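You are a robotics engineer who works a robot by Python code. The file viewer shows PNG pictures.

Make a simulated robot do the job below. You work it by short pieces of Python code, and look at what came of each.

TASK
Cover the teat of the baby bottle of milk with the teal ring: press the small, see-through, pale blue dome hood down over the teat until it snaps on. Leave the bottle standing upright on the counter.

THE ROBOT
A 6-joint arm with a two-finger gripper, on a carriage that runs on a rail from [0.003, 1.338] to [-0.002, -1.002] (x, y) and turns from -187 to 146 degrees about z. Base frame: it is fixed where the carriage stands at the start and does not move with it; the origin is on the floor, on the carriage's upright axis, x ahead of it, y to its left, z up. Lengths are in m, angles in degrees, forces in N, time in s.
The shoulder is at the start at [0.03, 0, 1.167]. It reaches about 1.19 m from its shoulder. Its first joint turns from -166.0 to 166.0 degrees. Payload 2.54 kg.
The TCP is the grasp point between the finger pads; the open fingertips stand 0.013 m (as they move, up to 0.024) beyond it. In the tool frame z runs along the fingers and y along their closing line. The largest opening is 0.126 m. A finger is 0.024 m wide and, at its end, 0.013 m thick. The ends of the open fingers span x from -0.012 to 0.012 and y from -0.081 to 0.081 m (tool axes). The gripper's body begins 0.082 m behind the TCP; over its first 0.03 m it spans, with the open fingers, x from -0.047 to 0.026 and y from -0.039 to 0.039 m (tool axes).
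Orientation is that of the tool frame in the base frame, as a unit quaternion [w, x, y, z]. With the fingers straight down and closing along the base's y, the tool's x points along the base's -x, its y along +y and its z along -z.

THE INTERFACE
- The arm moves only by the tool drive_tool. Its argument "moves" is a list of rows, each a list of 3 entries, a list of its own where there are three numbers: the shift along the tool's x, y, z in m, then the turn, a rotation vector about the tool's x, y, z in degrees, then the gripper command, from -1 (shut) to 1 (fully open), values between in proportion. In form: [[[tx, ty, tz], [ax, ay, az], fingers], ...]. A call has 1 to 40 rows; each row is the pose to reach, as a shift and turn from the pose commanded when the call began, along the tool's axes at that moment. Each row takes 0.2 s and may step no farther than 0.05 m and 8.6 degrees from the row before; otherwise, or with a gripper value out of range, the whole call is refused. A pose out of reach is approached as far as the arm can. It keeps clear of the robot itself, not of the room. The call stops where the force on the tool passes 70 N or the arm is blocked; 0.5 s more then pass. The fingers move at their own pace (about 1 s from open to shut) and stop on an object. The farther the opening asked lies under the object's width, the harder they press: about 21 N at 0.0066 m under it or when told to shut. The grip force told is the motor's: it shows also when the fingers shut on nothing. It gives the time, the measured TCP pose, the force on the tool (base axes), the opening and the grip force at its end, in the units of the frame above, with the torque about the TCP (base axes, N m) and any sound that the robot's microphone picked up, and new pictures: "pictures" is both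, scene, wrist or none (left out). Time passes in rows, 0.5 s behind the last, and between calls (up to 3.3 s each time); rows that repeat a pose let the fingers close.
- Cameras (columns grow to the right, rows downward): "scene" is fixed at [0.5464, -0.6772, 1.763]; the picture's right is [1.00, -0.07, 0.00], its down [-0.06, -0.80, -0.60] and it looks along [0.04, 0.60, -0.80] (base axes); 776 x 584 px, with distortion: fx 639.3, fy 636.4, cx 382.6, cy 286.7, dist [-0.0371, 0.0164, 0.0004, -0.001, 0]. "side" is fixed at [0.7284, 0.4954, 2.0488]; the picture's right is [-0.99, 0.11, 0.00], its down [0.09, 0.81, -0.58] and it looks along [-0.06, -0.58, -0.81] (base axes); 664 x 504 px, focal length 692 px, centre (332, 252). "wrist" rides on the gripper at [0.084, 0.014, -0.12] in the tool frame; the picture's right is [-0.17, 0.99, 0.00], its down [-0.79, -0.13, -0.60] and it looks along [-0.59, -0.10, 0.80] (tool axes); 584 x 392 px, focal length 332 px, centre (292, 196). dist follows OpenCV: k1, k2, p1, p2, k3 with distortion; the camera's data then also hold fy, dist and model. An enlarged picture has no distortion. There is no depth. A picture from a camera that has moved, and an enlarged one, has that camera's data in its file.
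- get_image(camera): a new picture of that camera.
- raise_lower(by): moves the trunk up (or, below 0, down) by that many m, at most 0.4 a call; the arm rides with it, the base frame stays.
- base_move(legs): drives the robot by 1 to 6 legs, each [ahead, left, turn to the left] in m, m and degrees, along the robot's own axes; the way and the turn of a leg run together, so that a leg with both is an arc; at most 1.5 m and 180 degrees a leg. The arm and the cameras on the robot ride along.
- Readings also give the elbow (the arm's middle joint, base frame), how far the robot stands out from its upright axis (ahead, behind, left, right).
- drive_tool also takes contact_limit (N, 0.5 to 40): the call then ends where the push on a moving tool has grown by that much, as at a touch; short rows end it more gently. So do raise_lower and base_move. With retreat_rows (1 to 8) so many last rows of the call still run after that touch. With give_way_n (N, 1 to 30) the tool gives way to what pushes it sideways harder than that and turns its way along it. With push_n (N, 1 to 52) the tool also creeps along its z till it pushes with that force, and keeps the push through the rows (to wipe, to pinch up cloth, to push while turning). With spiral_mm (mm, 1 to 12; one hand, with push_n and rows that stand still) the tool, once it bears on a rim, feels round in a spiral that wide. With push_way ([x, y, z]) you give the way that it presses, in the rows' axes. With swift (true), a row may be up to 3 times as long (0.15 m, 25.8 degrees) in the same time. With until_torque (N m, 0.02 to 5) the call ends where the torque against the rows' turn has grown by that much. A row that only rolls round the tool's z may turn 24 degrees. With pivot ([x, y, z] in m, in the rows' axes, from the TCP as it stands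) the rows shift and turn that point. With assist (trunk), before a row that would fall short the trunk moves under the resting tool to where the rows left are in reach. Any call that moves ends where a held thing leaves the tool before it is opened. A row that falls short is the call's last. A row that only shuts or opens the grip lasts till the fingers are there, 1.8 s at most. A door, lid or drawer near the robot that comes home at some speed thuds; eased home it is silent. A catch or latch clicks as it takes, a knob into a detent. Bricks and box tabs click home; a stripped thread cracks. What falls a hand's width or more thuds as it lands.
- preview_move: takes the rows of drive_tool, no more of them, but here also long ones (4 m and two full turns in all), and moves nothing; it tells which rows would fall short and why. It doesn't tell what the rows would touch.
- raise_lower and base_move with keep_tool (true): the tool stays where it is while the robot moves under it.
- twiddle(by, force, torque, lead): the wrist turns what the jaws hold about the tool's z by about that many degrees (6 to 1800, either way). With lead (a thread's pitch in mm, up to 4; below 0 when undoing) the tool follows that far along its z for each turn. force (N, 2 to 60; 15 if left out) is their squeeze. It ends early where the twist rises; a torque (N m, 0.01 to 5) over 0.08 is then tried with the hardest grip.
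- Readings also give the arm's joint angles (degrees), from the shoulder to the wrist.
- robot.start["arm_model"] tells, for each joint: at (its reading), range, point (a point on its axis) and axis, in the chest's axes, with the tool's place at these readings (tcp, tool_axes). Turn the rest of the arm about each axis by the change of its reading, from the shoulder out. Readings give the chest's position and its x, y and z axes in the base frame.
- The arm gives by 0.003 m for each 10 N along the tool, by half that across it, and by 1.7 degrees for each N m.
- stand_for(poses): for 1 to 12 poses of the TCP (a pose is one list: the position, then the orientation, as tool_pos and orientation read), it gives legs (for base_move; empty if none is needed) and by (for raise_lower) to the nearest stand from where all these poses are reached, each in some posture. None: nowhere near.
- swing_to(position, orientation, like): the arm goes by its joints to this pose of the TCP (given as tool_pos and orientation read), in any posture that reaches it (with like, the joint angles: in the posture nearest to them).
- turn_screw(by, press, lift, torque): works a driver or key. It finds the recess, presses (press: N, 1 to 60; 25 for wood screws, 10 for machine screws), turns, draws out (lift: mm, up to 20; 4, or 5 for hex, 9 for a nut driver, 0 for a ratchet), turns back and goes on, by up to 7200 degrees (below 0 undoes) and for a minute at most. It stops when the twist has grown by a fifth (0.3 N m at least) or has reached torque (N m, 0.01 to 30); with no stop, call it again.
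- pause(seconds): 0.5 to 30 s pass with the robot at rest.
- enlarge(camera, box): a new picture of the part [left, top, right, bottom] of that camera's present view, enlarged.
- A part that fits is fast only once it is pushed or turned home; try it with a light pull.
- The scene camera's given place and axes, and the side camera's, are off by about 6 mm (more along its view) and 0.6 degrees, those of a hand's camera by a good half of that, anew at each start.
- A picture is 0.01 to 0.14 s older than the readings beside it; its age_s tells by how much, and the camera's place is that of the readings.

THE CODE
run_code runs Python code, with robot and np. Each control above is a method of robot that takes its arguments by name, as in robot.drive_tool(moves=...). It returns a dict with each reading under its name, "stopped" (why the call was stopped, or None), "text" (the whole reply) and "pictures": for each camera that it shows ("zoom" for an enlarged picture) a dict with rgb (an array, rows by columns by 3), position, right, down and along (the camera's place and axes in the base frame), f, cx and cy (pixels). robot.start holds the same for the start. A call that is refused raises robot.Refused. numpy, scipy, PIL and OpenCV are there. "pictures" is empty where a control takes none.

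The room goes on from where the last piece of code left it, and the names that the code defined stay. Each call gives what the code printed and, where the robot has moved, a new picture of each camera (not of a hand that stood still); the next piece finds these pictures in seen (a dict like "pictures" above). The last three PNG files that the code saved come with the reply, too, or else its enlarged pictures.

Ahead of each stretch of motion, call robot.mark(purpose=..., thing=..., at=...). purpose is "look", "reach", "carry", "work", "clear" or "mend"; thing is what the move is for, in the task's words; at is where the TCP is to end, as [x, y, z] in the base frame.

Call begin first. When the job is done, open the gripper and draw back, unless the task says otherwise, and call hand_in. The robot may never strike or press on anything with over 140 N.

Request:
begin()

```text
The code runs in /workdir/runs/start0.
time: 0.0
tool_pos: [0.2641, -0.3579, 1.1734]
orientation: [0.0, 0.0, 1.0, 0.0]
contact_force: [-0.3, 0.6, 0.5]
ft_torque: [0.0, -0.02, 0.01]
grip_width: 0.125
grasp_force: 0.0
joint angles: [56.8, -4.1, 0.0, 119.7, 0.0, 90.0, -56.8]
elbow: [0.0144, 0.0214, 1.6151]
trunk travel left (down, up): [-0.388, 0.102]
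robot x, y, heading: [0.0028, -0.0004, 0.2]
stands out: [0.316, 0.238, 1.568, 1.233]
chest position: [-0.0008, -0.0005, 1.1675]
chest axes: [[1.0, 0.0, 0.0], [0.0, 1.0, 0.0], [0.0, 0.0, 1.0]]
at 0 s; pictures: scene, wrist, side
```

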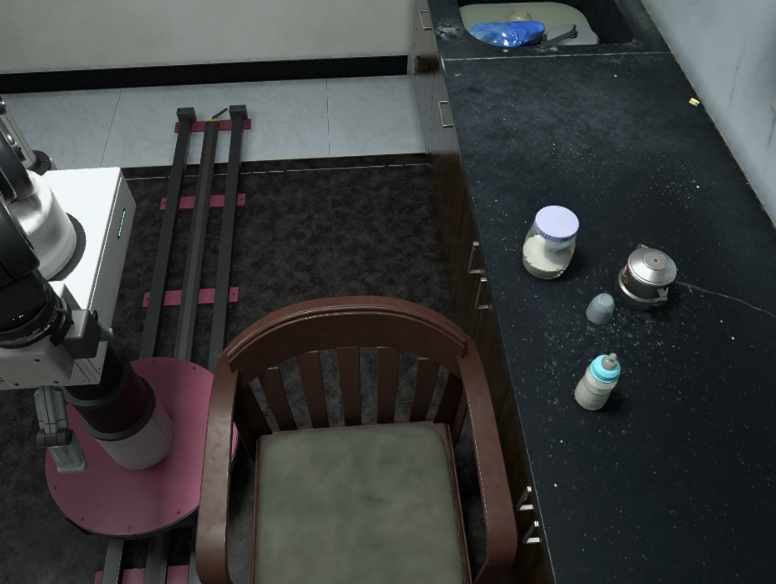

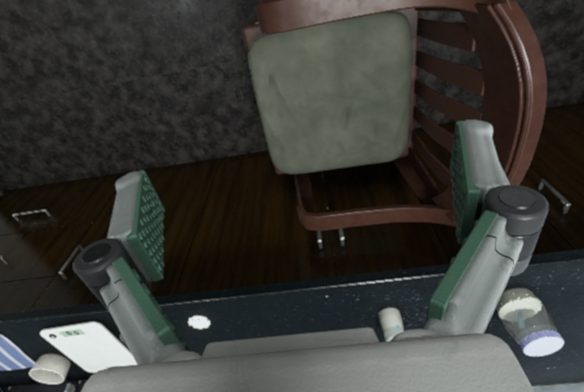

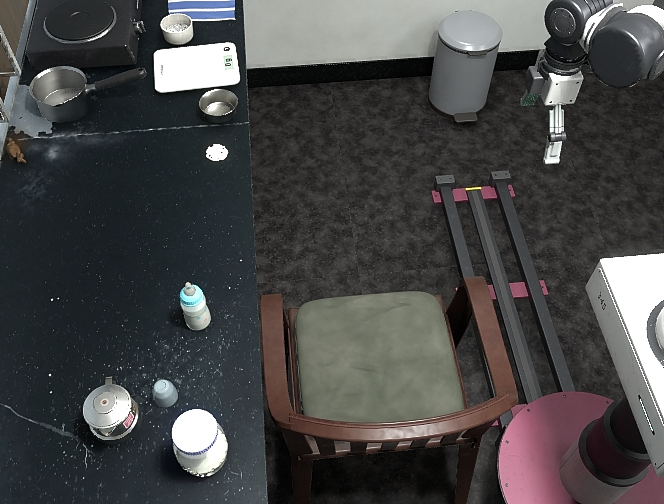

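```python
import json
print(robot.start.keys())
print(robot.start["arm_model"])
for k,p in robot.start["pictures"].items():
    print(k,{a:b for a,b in p.items() if a!='rgb'})
from PIL import Image
z1=robot.enlarge(camera="scene",box=[540,270,680,420])
z2=robot.enlarge(camera="side",box=[120,270,250,420])
for i,z in enumerate([z1,z2]):
    p=z["pictures"]["zoom"]
    print({a:b for a,b in p.items() if a!='rgb'},p['rgb'].shape)
    Image.fromarray(p['rgb']).save(f"z{i}.png")
```

```text
dict_keys(['stopped', 'text', 'time', 'tool_pos', 'orientation', 'contact_force', 'ft_torque', 'grip_width', 'grasp_force', 'joint angles', 'elbow', 'trunk travel left (down, up)', 'robot x, y, heading', 'stands out', 'chest position', 'chest axes', 'pictures', 'arm_model'])
{'at': [56.76, -4.06, 0.0, 119.66, 0.0, 90.0, -56.76], 'range': [[-164.0, 164.0], [-52.0, 84.0], [0.0, 0.0], [28.0, 167.0], [-164.0, 164.0], [-115.0, 115.0], [-172.0, 172.0]], 'point': [[0.03, 0.0, -0.178], [0.03, 0.0, 0.0], [0.0248, 0.0079, 0.1338], [0.0126, 0.0265, 0.4461], [0.2093, -0.2735, 0.2418], [0.2641, -0.3572, 0.2418], [0.2641, -0.3572, 0.1768]], 'axis': [[0.0, 0.0, -1.0], [0.0, 0.0, 0.0], [0.0, 0.0, 0.0], [0.0, 0.0, 0.0], [0.5482, -0.8364, 0.0], [0.8364, 0.5482, -0.0001], [0.0, -0.0001, -1.0]], 'slides': [False, False, False, False, False, False, False], 'tcp': [0.2641, -0.3572, 0.0061], 'tool_axes': [[-1.0, 0.0, 0.0], [-0.0001, 1.0, -0.0001], [0.0, -0.0001, -1.0]]}
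scene {'position': array([ 0.5464, -0.6772,  1.763 ]), 'right': array([ 0.9973, -0.0733,  0.    ]), 'down': array([-0.0587, -0.7995, -0.5978]), 'along': array([ 0.0438,  0.5962, -0.8016]), 'f': 639.3, 'cx': 382.6, 'cy': 286.7, 'fy': 636.4, 'dist': array([-0.0371,  0.0164,  0.0004, -0.001 ,  0.    ]), 'model': 'radial', 'age_s': 0.05}
wrist {'position': array([ 0.1824, -0.3442,  1.294 ]), 'right': array([ 1.662e-01,  9.861e-01, -2.000e-04]), 'down': array([ 0.7906, -0.1331,  0.5977]), 'along': array([ 0.5893, -0.0995, -0.8017]), 'f': 331.5, 'cx': 292.0, 'cy': 196.0, 'age_s': 0.039}
side {'position': array([0.7284, 0.4954, 2.0488]), 'right': array([-0.9943,  0.1064,  0.    ]), 'down': array([ 0.0864,  0.8077, -0.5832]), 'along': array([-0.062 , -0.5799, -0.8123]), 'f': 692.4, 'cx': 332.0, 'cy': 252.0, 'age_s': 0.022}
{'position': array([ 0.5464, -0.6772,  1.763 ]), 'right': array([ 0.9973, -0.0733,  0.    ]), 'down': array([-0.0587, -0.7995, -0.5978]), 'along': array([ 0.0438,  0.5962, -0.8016]), 'f': 2453.5, 'cx': -491.5, 'cy': 65.0, 'age_s': 0.05} (584, 776, 3)
{'position': array([0.7284, 0.4954, 2.0488]), 'right': array([-0.9943,  0.1064,  0.    ]), 'down': array([ 0.0864,  0.8077, -0.5832]), 'along': array([-0.062 , -0.5799, -0.8123]), 'f': 2326.3, 'cx': 825.9, 'cy': -60.5, 'age_s': 0.022} (504, 664, 3)
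at 0 s; pictures: z0.png, z1.png
```

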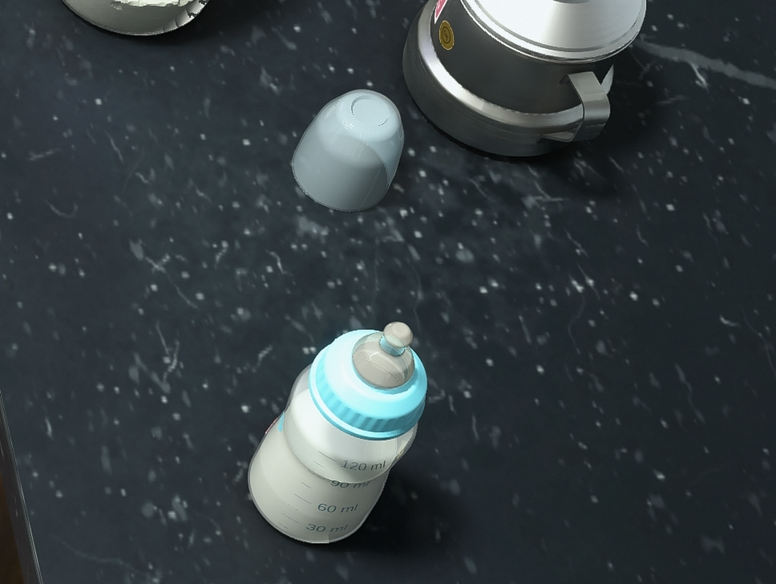

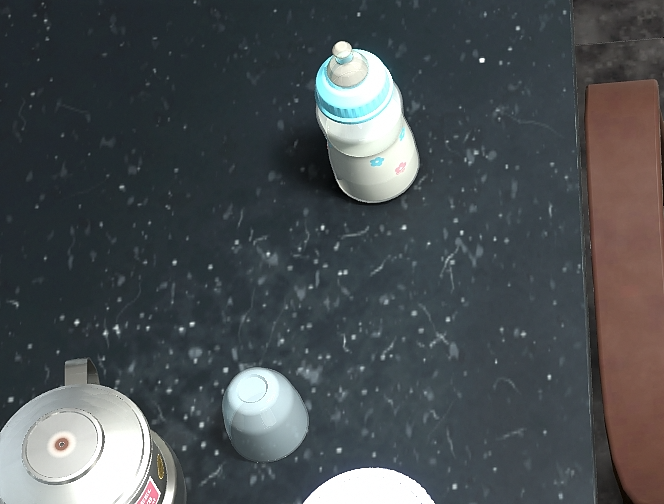

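```python
def ray(p,u,v):
    d=np.array(p['along'])+np.array(p['right'])*(u-p['cx'])/p['f']+np.array(p['down'])*(v-p['cy'])/p.get('fy',p['f'])
    return np.array(p['position']),d/np.linalg.norm(d)
def tri(*rs):
    A=np.zeros((3,3));b=np.zeros(3)
    for o,d in rs:
        M=np.eye(3)-np.outer(d,d);A+=M;b+=M@o
    x=np.linalg.solve(A,b)
    return x,[np.linalg.norm(np.cross(x-o,d)) for o,d in rs]
def proj(p,X):
    d=np.array(X)-np.array(p['position'])
    z=d@np.array(p['along'])
    return np.stack([p['cx']+p['f']*(d@np.array(p['right']))/z,p['cy']+p.get('fy',p['f'])*(d@np.array(p['down']))/z],-1)
def onz(r,z):
    o,d=r;return o+d*(z-o[2])/d[2]
A=z1['pictures']['zoom'];B=z2['pictures']['zoom']
print('teat',tri(ray(A,398,332),ray(B,342,48)))
print('hood top',tri(ray(A,370,110),ray(B,252,388)))
Z={}
for n,c,b in [('sh','scene',[570,283,635,332]),('sb','scene',[555,345,645,415]),('dh','side',[135,370,195,415]),('db','side',[155,275,235,335])]:
    Z[n]=robot.enlarge(camera=c,box=b)['pictures']['zoom']
    print(n,Z[n]['f'],Z[n]['rgb'].shape)
Image.fromarray(np.hstack([Z['sh']['rgb'],Z['sb']['rgb']])).save('a.png')
Image.fromarray(np.hstack([Z['dh']['rgb'],Z['db']['rgb']])).save('b.png')
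```

```text
teat (array([ 0.91759627, -0.23244919,  0.96410777]), [np.float64(0.0031951900493248815), np.float64(0.0031951900493248594)])
hood top (array([ 0.97758951, -0.0728558 ,  0.87944124]), [np.float64(0.003675984101903591), np.float64(0.0036759841019037365)])
sh 7527.1 (584, 776, 3)
sb 5244.6 (584, 776, 3)
dh 7662.2 (504, 664, 3)
db 5746.6 (504, 664, 3)
at 0 s; pictures: a.png, b.png
```

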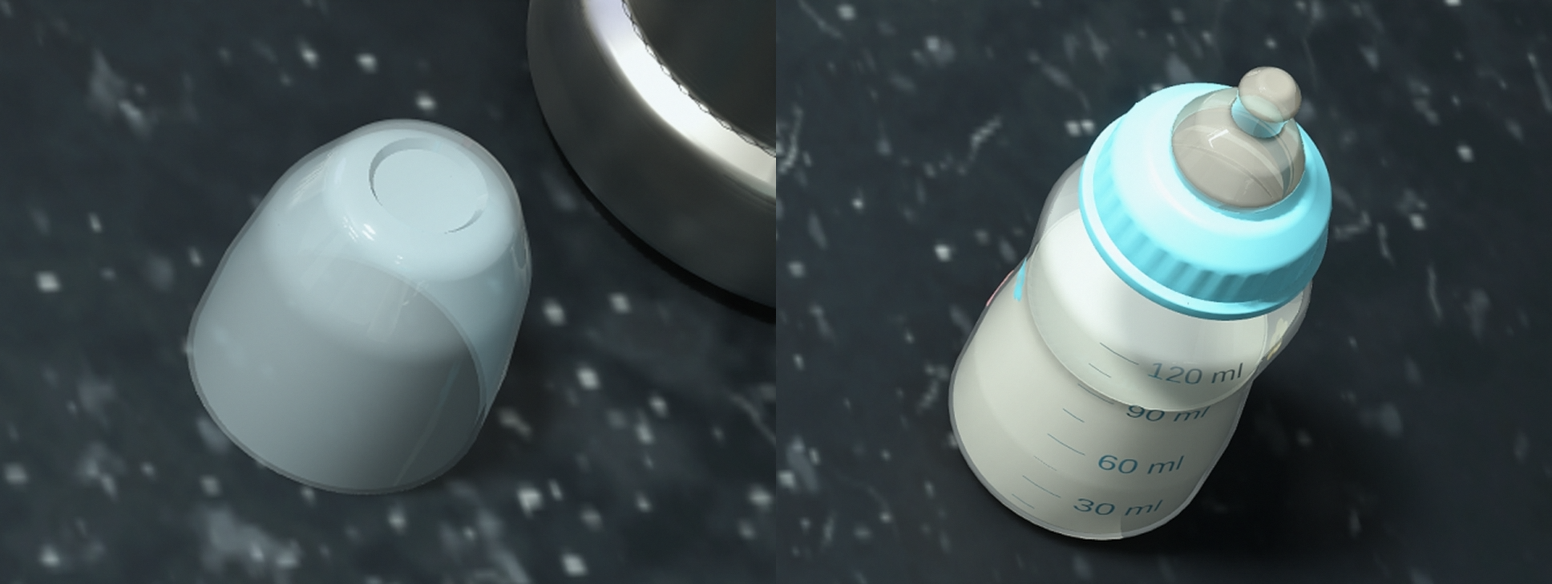

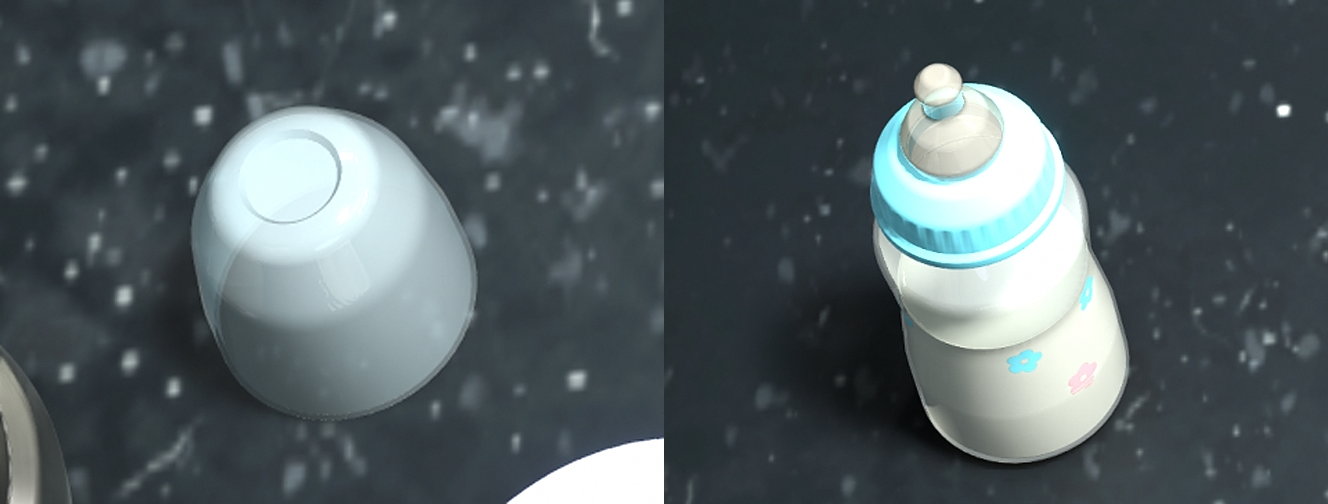

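```python
from scipy.optimize import least_squares
from scipy.spatial.transform import Rotation as Rot
print('hood dimple',tri(ray(Z['sh'],428,186),ray(Z['dh'],290,176)))
print('teat ball',tri(ray(Z['sb'],1270-776,95),ray(Z['db'],938-664,85)))
def circ(p,pts,z):
    P=np.array([onz(ray(p,*q),z)[:2] for q in pts])
    r=least_squares(lambda x:np.linalg.norm(P-x[:2],axis=1)-x[2],[*P.mean(0),0.02])
    return np.round(r.x,4),np.round(np.abs(r.fun).max(),4)
for z in [0.82,0.825,0.83,0.835]:
    print(z,'hood',circ(Z['sh'],[(188,348),(199,401),(240,453),(300,484),(370,494),(440,477),(474,442)],z),circ(Z['dh'],[(477,290),(461,345),(400,403),(330,420),(270,407),(228,365)],z))
    print(z,'bot',circ(Z['sb'],[(948-776,400),(960-776,460),(1010-776,513),(1100-776,540),(1160-776,528),(1200-776,495)],z),circ(Z['db'],[(1129-664,365),(1110-664,417),(1060-664,455),(1010-664,463),(960-664,448),(930-664,418)],z))
for z in [0.92,0.925,0.93,0.935]:
    print(z,'ring',circ(Z['sb'],[(1079-776,190),(1092-776,243),(1140-776,294),(1220-776,319),(1280-776,306),(1320-776,267)],z),circ(Z['db'],[(871-664,190),(890-664,238),(960-664,268),(1020-664,252),(1055-664,215),(1064-664,175)],z))
for n,pa,pb in [('jar',(557,221),(196,430)),('pot',(655,263),(105,402))]:
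    print(n,tri(ray(robot.start['pictures']['scene'],*pa),ray(robot.start['pictures']['side'],*pb)))
print(robot.stand_for(poses=[[0.978,-0.073,0.85,0,0,1,0],[0.918,-0.232,0.94,0,0,1,0],[0.918,-0.232,1.03,0,0,1,0]])['text'])
```

```text
hood dimple (array([ 0.9777929 , -0.07293001,  0.87873313]), [np.float64(0.003586445597797099), np.float64(0.003586445597797002)])
teat ball (array([ 0.91803341, -0.2325619 ,  0.96207125]), [np.float64(0.0030382379153183954), np.float64(0.0030382379153181694)])
0.82 hood (array([ 0.9784, -0.0661,  0.0221]), np.float64(0.0003)) (array([ 0.9835, -0.0788,  0.0222]), np.float64(0.0002))
0.82 bot (array([ 0.9204, -0.2244,  0.0259]), np.float64(0.0004)) (array([ 0.9235, -0.2419,  0.0253]), np.float64(0.0002))
0.825 hood (array([ 0.9761, -0.0693,  0.0219]), np.float64(0.0003)) (array([ 0.9824, -0.0764,  0.0221]), np.float64(0.0002))
0.825 bot (array([ 0.9184, -0.2268,  0.0257]), np.float64(0.0004)) (array([ 0.9227, -0.2389,  0.0252]), np.float64(0.0002))
0.83 hood (array([ 0.9738, -0.0726,  0.0218]), np.float64(0.0003)) (array([ 0.9814, -0.0741,  0.022 ]), np.float64(0.0002))
0.83 bot (array([ 0.9164, -0.2292,  0.0256]), np.float64(0.0004)) (array([ 0.9219, -0.2359,  0.0251]), np.float64(0.0002))
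0.835 hood (array([ 0.9716, -0.0758,  0.0217]), np.float64(0.0003)) (array([ 0.9804, -0.0718,  0.0219]), np.float64(0.0002))
0.835 bot (array([ 0.9144, -0.2316,  0.0254]), np.float64(0.0004)) (array([ 0.9211, -0.2329,  0.025 ]), np.float64(0.0002))
0.92 ring (array([ 0.9145, -0.2323,  0.0221]), np.float64(0.0002)) (array([ 0.921 , -0.2333,  0.0221]), np.float64(0.0005))
0.925 ring (array([ 0.9123, -0.2349,  0.0219]), np.float64(0.0002)) (array([ 0.9201, -0.2301,  0.022 ]), np.float64(0.0005))
0.93 ring (array([ 0.9101, -0.2376,  0.0218]), np.float64(0.0002)) (array([ 0.9193, -0.2269,  0.0219]), np.float64(0.0005))
0.935 ring (array([ 0.9079, -0.2402,  0.0217]), np.float64(0.0002)) (array([ 0.9184, -0.2236,  0.0218]), np.float64(0.0005))
jar (array([0.90328731, 0.04707957, 0.94953417]), [np.float64(0.00280083431570149), np.float64(0.0028008343157012233)])
pot (array([ 1.0632223 , -0.03212464,  0.91818129]), [np.float64(0.005615838330556816), np.float64(0.005615838330557048)])
legs: None
by: None
at 0 s; pictures: scene, wrist, side
```

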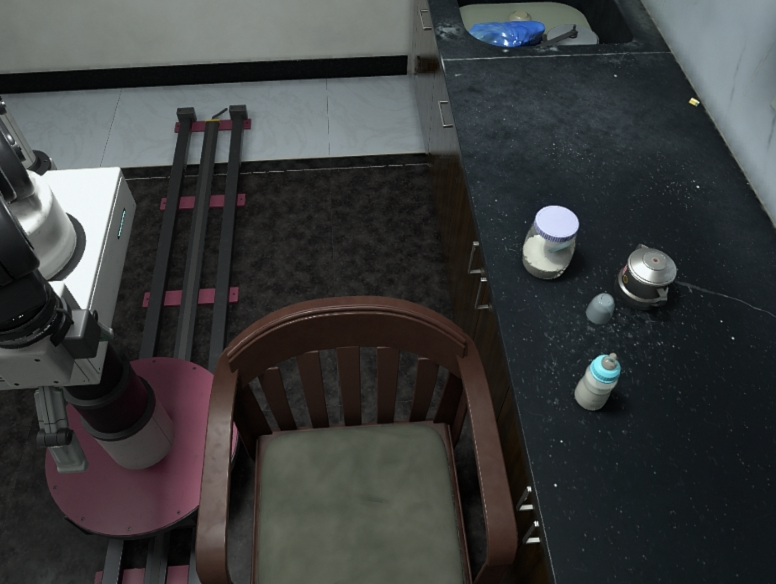

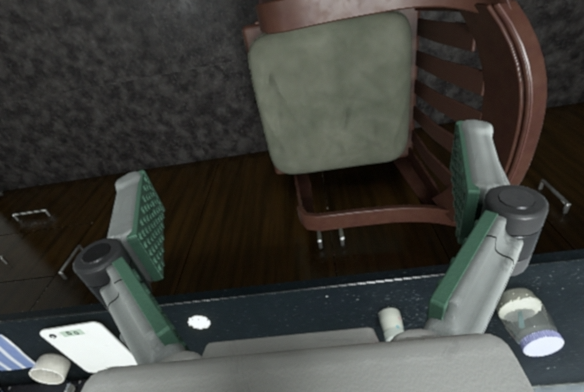

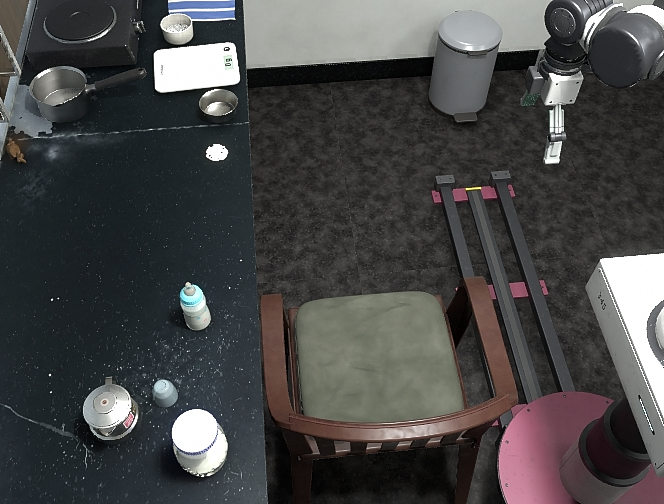

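```python
def q2R(q): return Rot.from_quat([q[1],q[2],q[3],q[0]])
def R2q(R):
    q=R.as_quat();return [q[3],q[0],q[1],q[2]]
R0=q2R([0,0,1,0])
def ori(tilt,yaw=0): return Rot.from_euler('z',yaw,degrees=True)*Rot.from_euler('y',-tilt,degrees=True)*R0
cmdP=np.array(robot.start['tool_pos']);cmdR=R0
def row(P,R,g):
    return [list(map(float,cmdR.inv().apply(np.array(P)-cmdP))),list(map(float,(cmdR.inv()*R).as_rotvec(degrees=True))),float(g)]
for t in [8,12,16,20]:
    R=ori(t)
    print(t,R.as_matrix()[:,2])
    rows=[row(P,R,0.3) for P in [[0.8,-0.13,1.06],[0.965,-0.075,0.96],[0.978,-0.073,0.86],[0.975,-0.08,1.02],[0.918,-0.232,1.02],[0.918,-0.232,0.94]]]
    print(robot.preview_move(moves=rows)['text'])
a=robot.enlarge(camera='side',box=[480,0,664,180])['pictures']['zoom']
b=robot.enlarge(camera='scene',box=[0,270,200,490])['pictures']['zoom']
Image.fromarray(a['rgb']).save('a.png');Image.fromarray(b['rgb']).save('b.png')
```

```text
8 [ 0.1391731   0.         -0.99026807]
every row is in reach
12 [ 0.20791169  0.         -0.9781476 ]
every row is in reach
16 [ 0.27563736  0.         -0.9612617 ]
every row is in reach
20 [ 0.34202014  0.         -0.93969262]
every row is in reach
at 0 s; pictures: scene, wrist, side, a.png, b.png
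```

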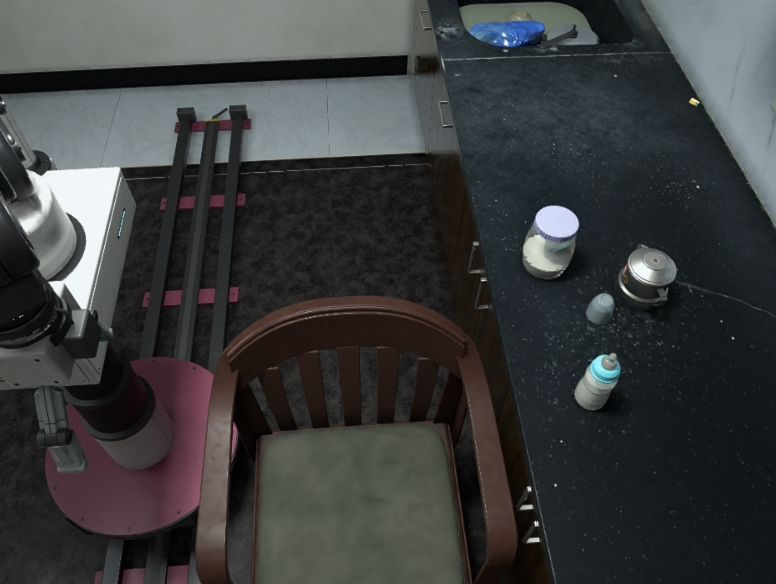

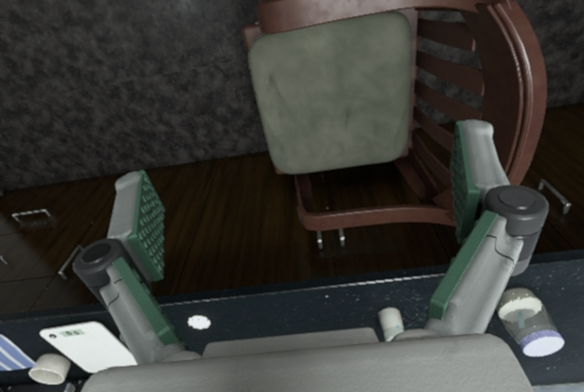

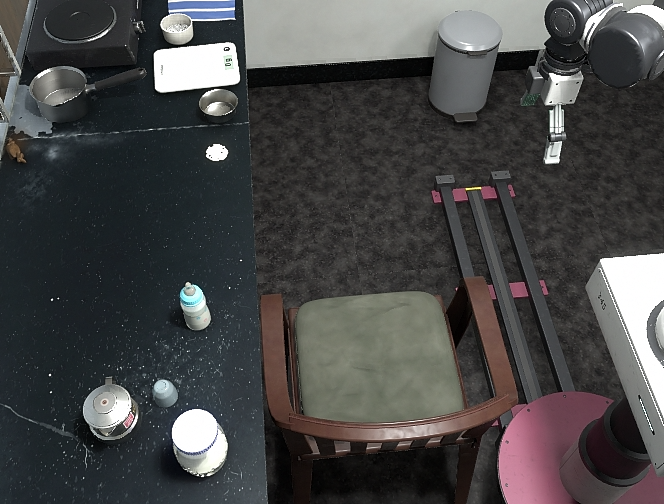

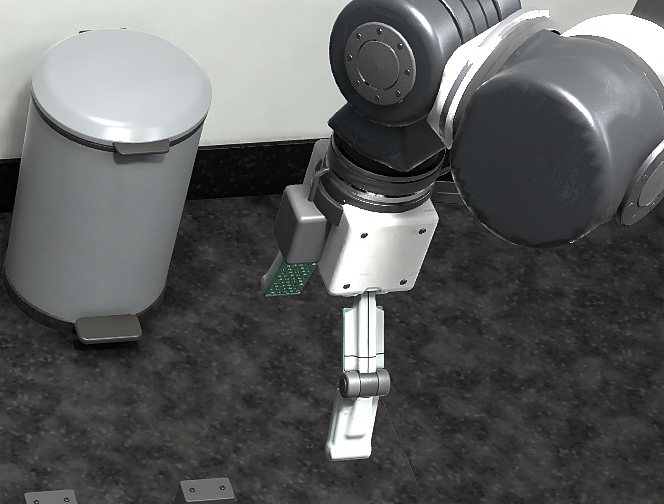

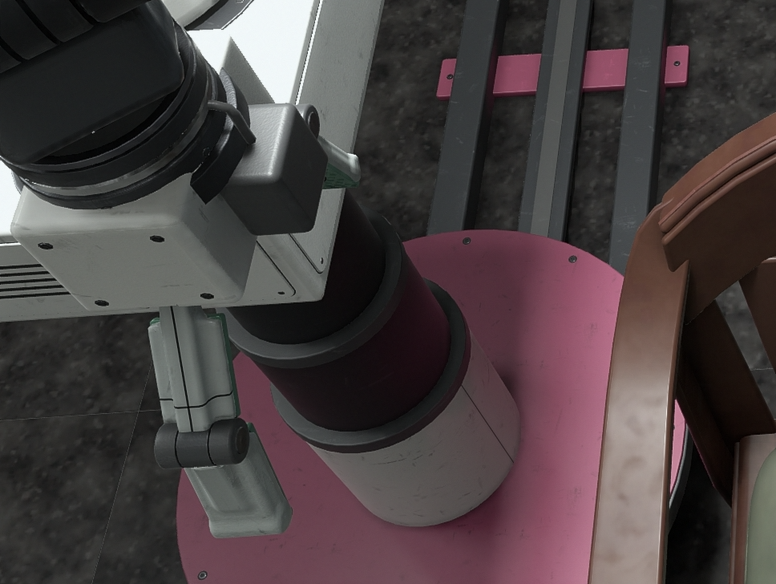

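```python
from scipy.spatial.transform import Slerp
from math import comb
cmdG=1.0
def gof(w): return w/0.126*2-1
def bez(C,s):
    n=len(C)-1
    return sum(comb(n,i)*(1-s)**(n-i)*s**i*np.array(C[i],float) for i in range(n+1))
def path(ctrl,R,g,n):
    C=[cmdP]+list(ctrl)
    ss=np.linspace(0,1,400);PP=np.array([bez(C,s) for s in ss])
    L=np.r_[0,np.cumsum(np.linalg.norm(np.diff(PP,axis=0),axis=1))]
    sl=Slerp([0,1],Rot.concatenate([cmdR,R]))
    out=[]
    for i in range(1,n+1):
        e=0.5-0.5*np.cos(np.pi*i/n)
        s=np.interp(e*L[-1],L,ss) if L[-1]>1e-9 else e
        out.append((bez(C,s),sl(min(e,1)),cmdG+(g-cmdG)*e))
    return out
def run(W,**kw):
    global cmdP,cmdR,cmdG
    r=robot.drive_tool(moves=[row(*w) for w in W],**kw)
    cmdP,cmdR,cmdG=np.array(W[-1][0]),W[-1][1],W[-1][2]
    if r['stopped']:
        cmdP=np.array(r['tool_pos'])
    print(r['text'])
    return r
RG=ori(12)
P1=[0.93,-0.098,0.985]
W=path([[0.83,-0.14,1.12],P1],RG,gof(0.076),26)
print(max(np.linalg.norm(W[i][0]-W[i-1][0]) for i in range(1,len(W))))
print(robot.preview_move(moves=[row(*w) for w in W])['text'])
robot.mark(purpose="reach",thing="pale blue dome hood",at=[0.978,-0.073,0.861])
r1=run(W,pictures="wrist")
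V1=r1['pictures']['wrist']
print({a:b for a,b in V1.items() if a!='rgb'})
print(proj(V1,[0.978,-0.073,0.879]),proj(V1,[0.918,-0.2326,0.962]))
```

```text
0.0452841679450195
every row is in reach
time: 5.7
tool_pos: [0.9309, -0.0968, 0.9855]
orientation: [0.105, 0.001, 0.994, -0.001]
contact_force: [0.2, 0.7, 0.2]
ft_torque: [-0.01, 0.02, 0.03]
grip_width: 0.074
grasp_force: 0.1
joint angles: [6.5, 59.4, 0.0, 115.6, 1.3, 78.1, -6.5]
elbow: [0.414, -0.045, 1.3974]
joints allow a turn about the tool's z of: [170.0, -160.0]
trunk travel left (down, up): [-0.388, 0.102]
robot x, y, heading: [0.0028, -0.0004, 0.2]
stands out: [0.957, 0.238, 1.568, 1.233]
chest position: [-0.0007, -0.0005, 1.1675]
chest axes: [[1.0, 0.0, -0.0001], [0.0, 1.0, 0.0], [0.0001, 0.0, 1.0]]
{'position': array([ 0.8257, -0.084 ,  1.0852]), 'right': array([0.1651, 0.9858, 0.0317]), 'down': array([ 0.6497, -0.133 ,  0.7485]), 'along': array([ 0.7421, -0.103 , -0.6624]), 'f': 331.5, 'cx': 292.0, 'cy': 196.0, 'age_s': 0.04}
[331.29291392 120.14860074] [ 21.13006175 170.98039358]
at 6 s; pictures: scene, wrist, side
```

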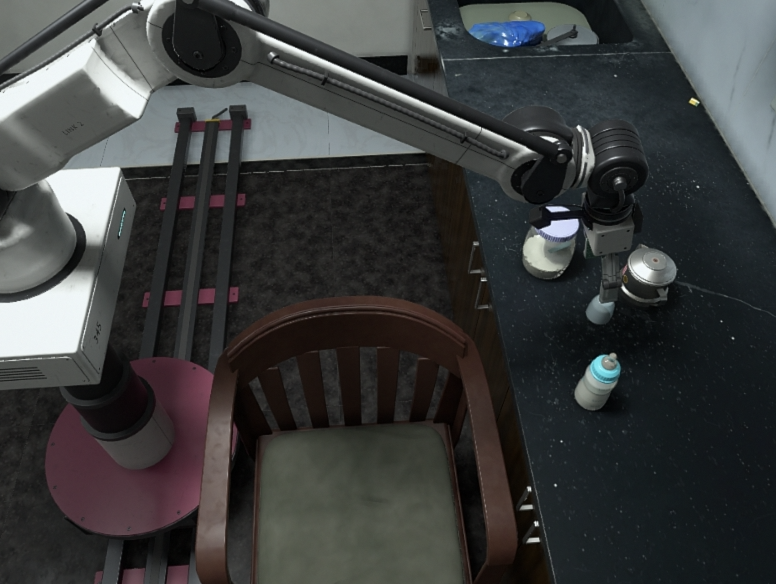

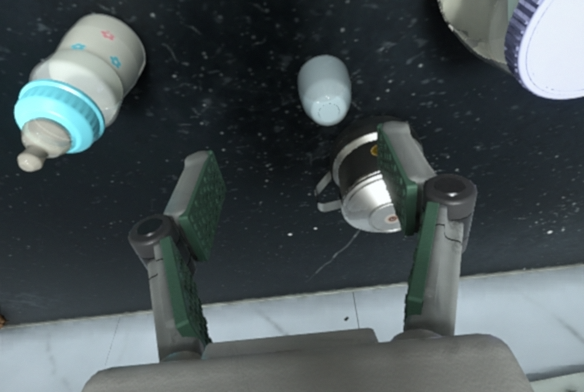

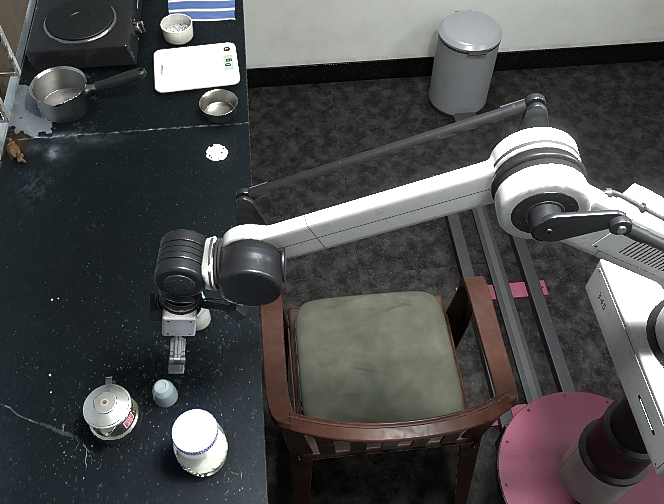

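```python
def zoom(n,c,b):
    Z[n]=robot.enlarge(camera=c,box=b)['pictures']['zoom'];return Z[n]
zoom('w1h','wrist',[265,45,390,135]);zoom('w1b','wrist',[0,70,160,180])
zoom('w1l','wrist',[110,140,300,270]);zoom('w1r','wrist',[320,112,510,242])
zoom('s1f','scene',[560,240,670,325]);zoom('d1f','side',[130,310,230,385])
Image.fromarray(np.vstack([np.hstack([Z['w1h']['rgb'],Z['w1b']['rgb']]),np.hstack([Z['w1l']['rgb'],Z['w1r']['rgb']])])).save('a.png')
Image.fromarray(Z['s1f']['rgb']).save('b.png');Image.fromarray(Z['d1f']['rgb']).save('c.png')
def T(r,p): return np.array(r['tool_pos'])+q2R(r['orientation']).apply(p)
for sy in [-1,1]:
  for sx in [-1,1]:
    for yy in [0.037,0.05]:
      X=T(r1,[sx*0.012,sy*yy,0.022])
      print(sx,sy,yy,[np.round(proj(Z[k],X)) for k in ['w1l','w1r','s1f','d1f']])
```

```text
-1 -1 0.037 [array([365., 150.]), array([-268.,  235.]), array([393., 401.]), array([278., 148.])]
-1 -1 0.05 [array([294., 160.]), array([-340.,  245.]), array([410., 448.]), array([280., 105.])]
1 -1 0.037 [array([324.,  30.]), array([-310.,  114.]), array([285., 420.]), array([370., 149.])]
1 -1 0.05 [array([246.,  41.]), array([-387.,  126.]), array([301., 467.]), array([371., 107.])]
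-1 1 0.037 [array([795.,  90.]), array([162., 175.]), array([302., 148.]), array([270., 399.])]
-1 1 0.05 [array([875.,  79.]), array([241., 164.]), array([287., 106.]), array([268., 444.])]
1 1 0.037 [array([791., -42.]), array([158.,  43.]), array([199., 167.]), array([365., 399.])]
1 1 0.05 [array([878., -55.]), array([245.,  29.]), array([185., 124.]), array([364., 444.])]
at 6 s; pictures: a.png, b.png, c.png
```

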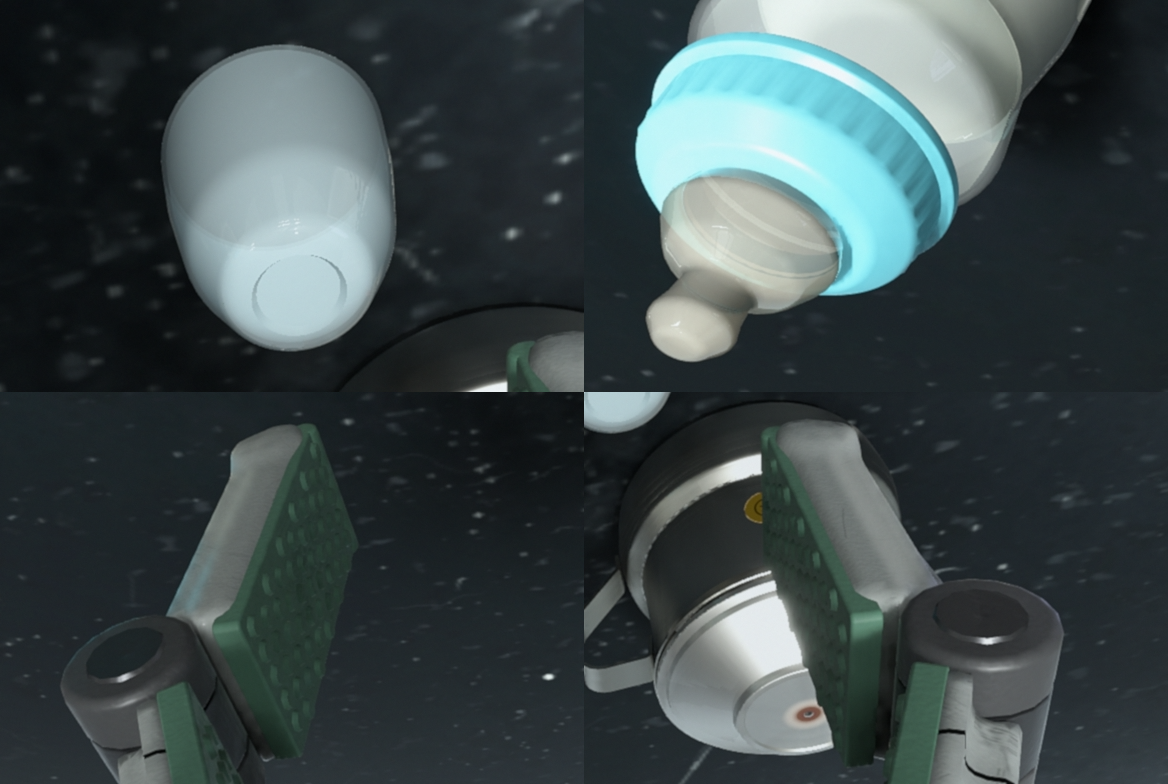

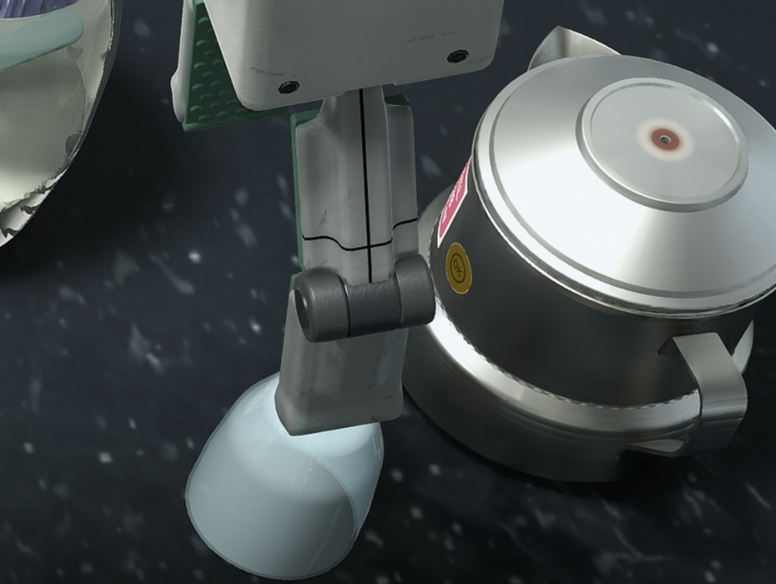

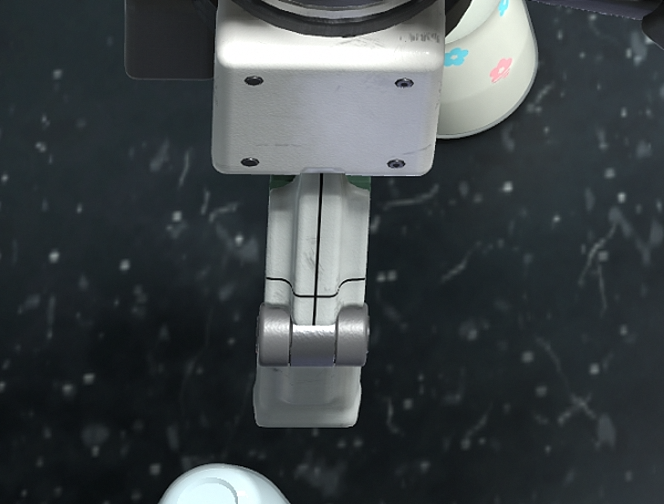

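```python
Z['A']=A;Z['B']=B
camof={'A':'scene','B':'side','sh':'scene','sb':'scene','s1f':'scene','dh':'side','db':'side','d1f':'side','w1h':'wrist','w1b':'wrist','w1l':'wrist','w1r':'wrist'}
CI={'scene':0,'side':1,'wrist':2}
def corr(k,x):
    p=Z[k];c=x[6*CI[camof[k]]:][:6]
    M=np.stack([p['right'],p['down'],p['along']],1)
    M2=M@Rot.from_rotvec(c[3:]).as_matrix()
    return dict(position=p['position']+M@c[:3],right=M2[:,0],down=M2[:,1],along=M2[:,2],f=p['f'],cx=p['cx'],cy=p['cy'])
obs={'hood':[('sh',428,186),('dh',290,176),('w1h',299,294)],
     'teat':[('sb',494,95),('db',274,85),('w1b',108,324)],
     'valve':[('s1f',665,139),('B',62,443),('w1r',225,322)]}
fobs=[(r1,'w1l',1,-1,0,313,32),(r1,'w1l',-1,-1,0,357,153),(r1,'w1r',1,1,0,178,36),(r1,'s1f',1,1,0,183,130),(r1,'s1f',1,-1,1,290,435),(r1,'s1f',-1,-1,1,401,415),(r1,'d1f',-1,1,1,258,427),(r1,'d1f',1,1,1,356,427)]
rims=[('sh','hood',[(188,348),(199,401),(240,453),(300,484),(370,494),(440,477),(474,442)]),('dh','hood',[(477,290),(461,345),(400,403),(330,420),(270,407),(228,365)]),
('w1h','hood',[(162,150),(180,99),(225,57),(280,44),(340,59),(375,99)]),
('sb','teat',[(303,190),(316,243),(364,294),(444,319),(504,306),(544,267)]),('db','teat',[(207,190),(226,238),(296,268),(356,252),(391,215),(400,175)]),
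('w1b','teat',[(69,90),(100,48),(160,32),(240,52),(320,110),(372,185),(366,228)])]
names=list(obs)
def err(p,X,u,v):
    d=(X-p['position'])@p['along']
    return (proj(p,X)-[u,v])*d/p['f']
def res(x):
    R=[]
    for i,s in enumerate([1,1,0.55]):
        R+=list(x[6*i:6*i+3]/(np.array([0.004,0.004,0.007])*s))+list(x[6*i+3:6*i+6]/(np.radians(0.4)*s))
    w,zt,th=x[18:21];R+=[(w-0.038)/0.002,(zt-0.022)/0.002,(th-0.013)/0.001]
    pts={n:x[25+3*i:28+3*i] for i,n in enumerate(names)}
    for n in names:
        for k,u,v in obs[n]: R+=list(err(corr(k,x),pts[n],u,v)/0.0004)
    for r,k,sx,sy,o,u,v in fobs:
        R+=list(err(corr(k,x),T(r,[sx*0.012,sy*(w+o*th),zt]),u,v)/0.0008)
    for k,n,pp in rims:
        z,rad=x[21:23] if n=='hood' else x[23:25]
        p=corr(k,x)
        for q in pp: R.append((np.linalg.norm(onz(ray(p,*q),z)[:2]-pts[n][:2])-rad)/0.0005)
    return np.array(R)
x0=np.r_[np.zeros(18),0.038,0.022,0.013,0.825,0.022,0.915,0.022,0.978,-0.073,0.87,0.918,-0.232,0.955,1.06,-0.03,0.91]
S=least_squares(res,x0,x_scale=0.001);X=S.x
sd=np.sqrt(np.diag(np.linalg.inv(S.jac.T@S.jac)))
np.set_printoptions(precision=4,suppress=True,linewidth=150)
print(X[:18].reshape(3,6));print(X[18:25],sd[18:25]);print(X[25:].reshape(-1,3),sd[25:]);print(np.round(S.fun,1))
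```

```text
[[ 0.0001  0.0018 -0.0008 -0.0055  0.0026 -0.0003]
 [ 0.0002  0.0024  0.0008 -0.0008  0.001  -0.0055]
 [-0.0004  0.0001  0.0021 -0.0003 -0.0011  0.0045]]
[0.0384 0.021  0.0124 0.8175 0.0221 0.9092 0.0225] [0.0005 0.0017 0.0008 0.0023 0.0003 0.0019 0.0002]
[[ 0.9807 -0.0742  0.8665]
 [ 0.9206 -0.2348  0.9511]
 [ 1.0677 -0.0314  0.9118]] [0.0008 0.0005 0.0021 0.0007 0.0007 0.0018 0.001  0.0006 0.002 ]
[ 0.   0.5 -0.1 -0.8  0.4 -0.   0.   0.6  0.1 -0.1  0.1 -0.8 -0.2  0.1  0.6 -0.1 -0.3  1.2  0.2 -0.5 -0.6 -0.2 -0.2  0.1  0.4 -0.   0.2 -0.3  0.2
  0.4  0.6 -0.7  0.3  0.3  0.   0.5  0.3 -0.1  0.2  0.1  0.   0.1  0.3 -0.5  0.5  0.3 -0.5 -0.6  0.3 -1.2  0.6  0.   0.1 -0.7  0.2 -0.5  0.1  0.7
 -0.2 -0.7  0.1  0.1  0.1  0.4  0.3 -0.2  0.2  0.   0.  -0.3  0.2 -0.3  0.1 -0.1 -0.3  0.5  0.8 -0.1 -0.7 -0.1  0.2 -0.9  0.5  1.2  0.1 -1.   0.2
 -0.2  0.9  0.3 -2.3  0.2  0.7]
at 6 s; pictures: none, as the robot has not moved
```

```python
PG=np.array([0.978,-0.0745,0.851])
robot.mark(purpose="reach",thing="pale blue dome hood",at=list(PG))
cmdP_true=cmdP.copy()
off=np.array(r1['tool_pos'])-cmdP;print(off)
W=path([[0.972,-0.075,0.95],PG-np.array([0.0005,0.0006,0])],RG,gof(0.070),10)
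r2=run(W,pictures="none")
zoom('w2h','wrist',[200,80,420,228]);camof['w2h']='wrist'
zoom('s2','scene',[555,262,655,337]);camof['s2']='scene'
zoom('d2','side',[115,355,215,430]);camof['d2']='side'
Image.fromarray(Z['w2h']['rgb']).resize((1168,784),Image.BICUBIC).save('a.png');Image.fromarray(Z['s2']['rgb']).save('b.png');Image.fromarray(Z['d2']['rgb']).save('c.png')
```

```text
[0.0009 0.0012 0.0005]
time: 8.1
tool_pos: [0.9767, -0.0757, 0.8526]
orientation: [0.105, 0.001, 0.995, -0.001]
contact_force: [0.2, -0.1, 0.3]
ft_torque: [0.04, 0.04, 0.0]
grip_width: 0.0679
grasp_force: 0.1
joint angles: [4.7, 76.5, 0.0, 117.2, 0.9, 78.2, -4.7]
elbow: [0.4644, -0.0364, 1.2694]
joints allow a turn about the tool's z of: [170.0, -160.0]
trunk travel left (down, up): [-0.388, 0.102]
robot x, y, heading: [0.0028, -0.0004, 0.2]
stands out: [1.004, 0.238, 1.568, 1.233]
chest position: [-0.0008, -0.0005, 1.1675]
chest axes: [[1.0, 0.0, 0.0], [0.0, 1.0, 0.0], [0.0, 0.0, 1.0]]
at 8 s; pictures: scene, wrist, side, a.png, b.png, c.png
```

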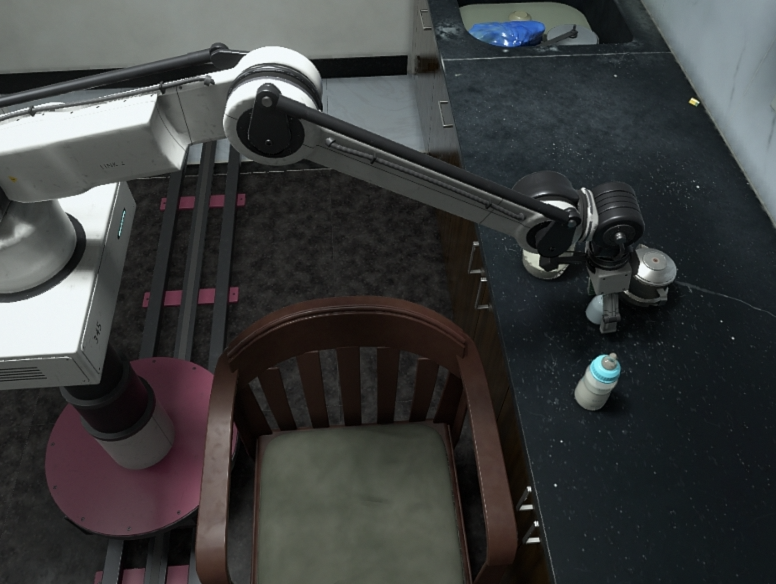

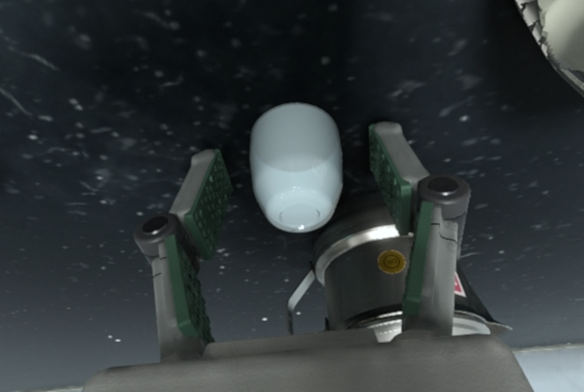

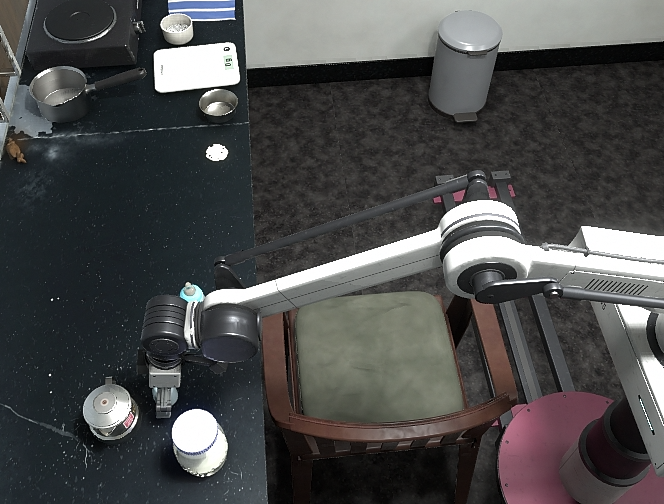

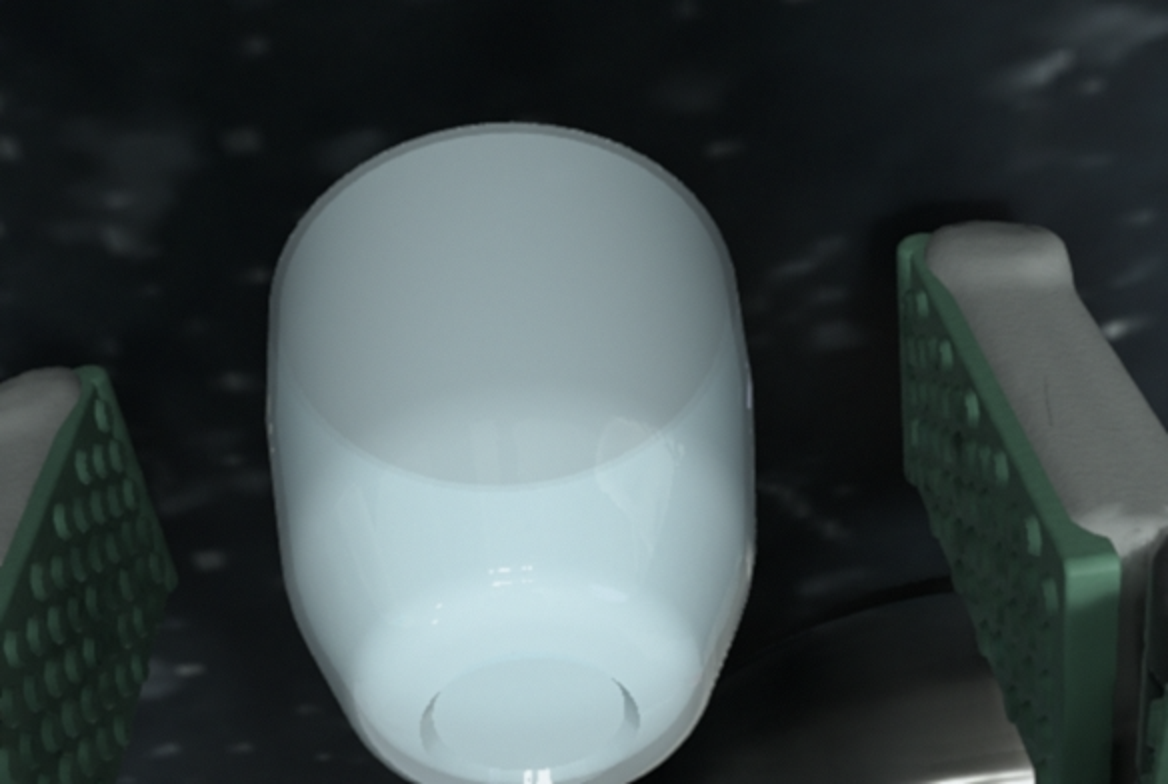

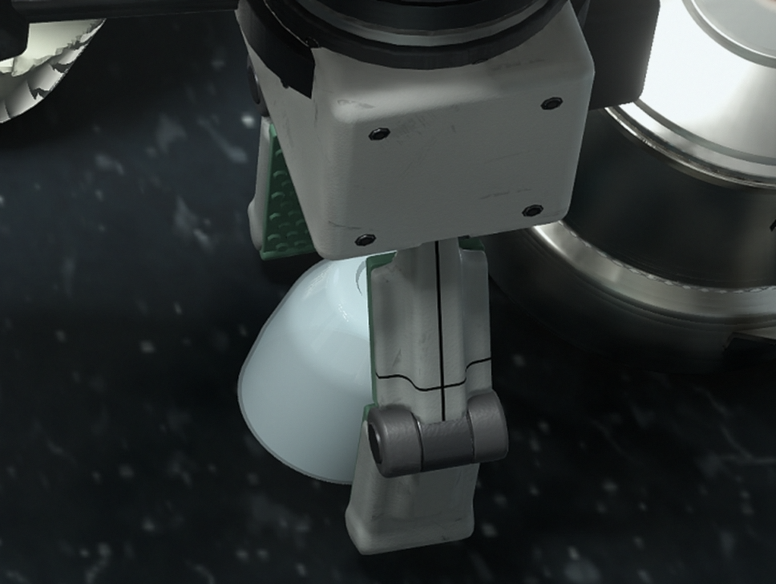

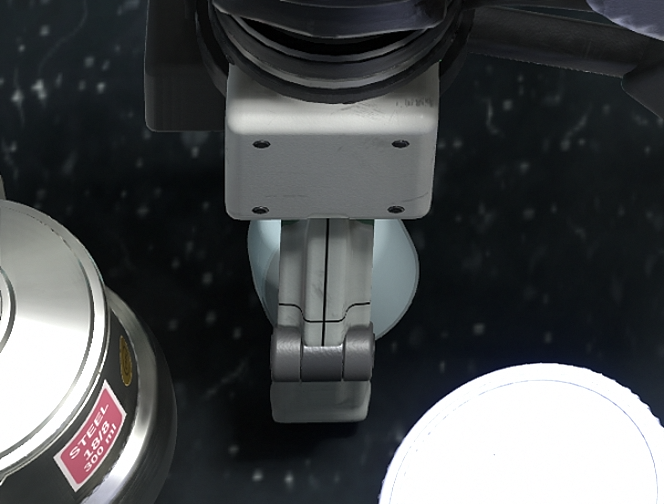

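```python
obs['hood'].append(('w2h',530/2,719/2))
rims.append(('w2h','hood',[(u/2,v/2) for u,v in [(272,290),(310,207),(400,146),(510,122),(620,142),(700,205),(733,270)]]))
fobs=[f+(0,) for f in fobs] if len(fobs[0])==7 else fobs
fobs=[f[:7] for f in fobs]
fobs+=[(r2,'w2h',1,-1,0,105/2,366/2),(r2,'w2h',-1,-1,0,179/2,585/2),(r2,'w2h',1,1,0,896/2,240/2),(r2,'w2h',-1,1,0,904/2,475/2),(r2,'s2',1,1,0,261,260),(r2,'s2',1,-1,1,362,555),(r2,'s2',-1,-1,1,473,537),(r2,'d2',-1,1,1,273,422),(r2,'d2',1,1,1,366,421)]
def res(x):
    R=[]
    for i,s in enumerate([1,1,0.55]):
        R+=list(x[6*i:6*i+3]/(np.array([0.004,0.004,0.007])*s))+list(x[6*i+3:6*i+6]/(np.radians(0.4)*s))
    w,zt,th=x[18:21];R+=[(w-0.038)/0.002,(zt-0.022)/0.002,(th-0.013)/0.001]
    pts={n:x[25+3*i:28+3*i] for i,n in enumerate(names)}
    for n in names:
        for k,u,v in obs[n]: R+=list(err(corr(k,x),pts[n],u,v)/0.0004)
    for r,k,sx,sy,o,u,v in fobs:
        dw=(r['grip_width']-0.074)/2
        R+=list(err(corr(k,x),T(r,[sx*0.012,sy*(w+dw+o*th),zt-0.15*dw]),u,v)/0.0008)
    for k,n,pp in rims:
        z,rad=x[21:23] if n=='hood' else x[23:25]
        p=corr(k,x)
        for q in pp: R.append((np.linalg.norm(onz(ray(p,*q),z)[:2]-pts[n][:2])-rad)/0.0005)
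    return np.array(R)
S=least_squares(res,X,x_scale=0.001);X=S.x
sd=np.sqrt(np.diag(np.linalg.inv(S.jac.T@S.jac)))
print(X[:18].reshape(3,6));print(X[18:25],sd[18:25]);print(X[25:].reshape(-1,3),sd[25:]);print(np.round(S.fun,1))
print(Z['w2h']['position'],T(r2,q2R(r1['orientation']).inv().apply(V1['position']-np.array(r1['tool_pos']))), Z['w1h']['position'],V1['position'])
```

```text
[[ 0.      0.0005 -0.0018 -0.006   0.0023  0.0029]
 [-0.0014  0.0048  0.0004  0.0015  0.0028 -0.0042]
 [-0.0026  0.0004  0.0015  0.0007  0.002   0.0066]]
[0.0385 0.0211 0.0122 0.8182 0.0221 0.91   0.0224] [0.0004 0.0016 0.0006 0.0018 0.0002 0.0017 0.0002]
[[ 0.98   -0.0751  0.8669]
 [ 0.9197 -0.2355  0.9518]
 [ 1.0672 -0.0325  0.9122]] [0.0006 0.0003 0.0017 0.0006 0.0006 0.0017 0.0008 0.0005 0.0017]
[ 0.   0.1 -0.3 -0.9  0.3  0.4 -0.4  1.2  0.1  0.2  0.4 -0.6 -1.2  0.2  0.4  0.2  0.5  1.7  0.2 -0.5 -0.8 -0.4  0.1  0.3  0.6  0.5 -0.2 -0.3  0.7
 -0.5  0.3  0.6  0.4 -0.6  0.5  0.3 -0.1  0.3  0.1 -0.  -0.   2.3 -0.   2.2  0.1  1.3  0.3  0.3 -0.7 -0.4 -0.2 -1.1  0.1 -0.5  1.  -1.2  1.1 -1.8
  0.5 -1.9  0.1 -0.8  0.4 -0.7  0.5  0.3  0.1 -0.5  1.1 -1.1  1.   1.2 -1.1 -0.2 -1.1 -0.3  0.3  0.9  0.1 -0.5  0.2 -0.   0.1  0.3  0.1 -0.4 -0.
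 -0.1  0.1 -0.1  0.4 -0.1  0.1 -0.1 -0.1  0.6  0.9 -0.  -0.6 -0.1  0.2 -0.8  0.5  1.3  0.2 -0.9  0.1 -0.3  0.8  0.1 -2.4  0.1  0.6 -0.4 -0.3 -0.9
 -0.4  0.2  0.   0.7]
[ 0.8723 -0.0608  0.9516] [ 0.8715 -0.0629  0.9523] [ 0.8257 -0.084   1.0852] [ 0.8257 -0.084   1.0852]
at 8 s; pictures: none, as the robot has not moved
```

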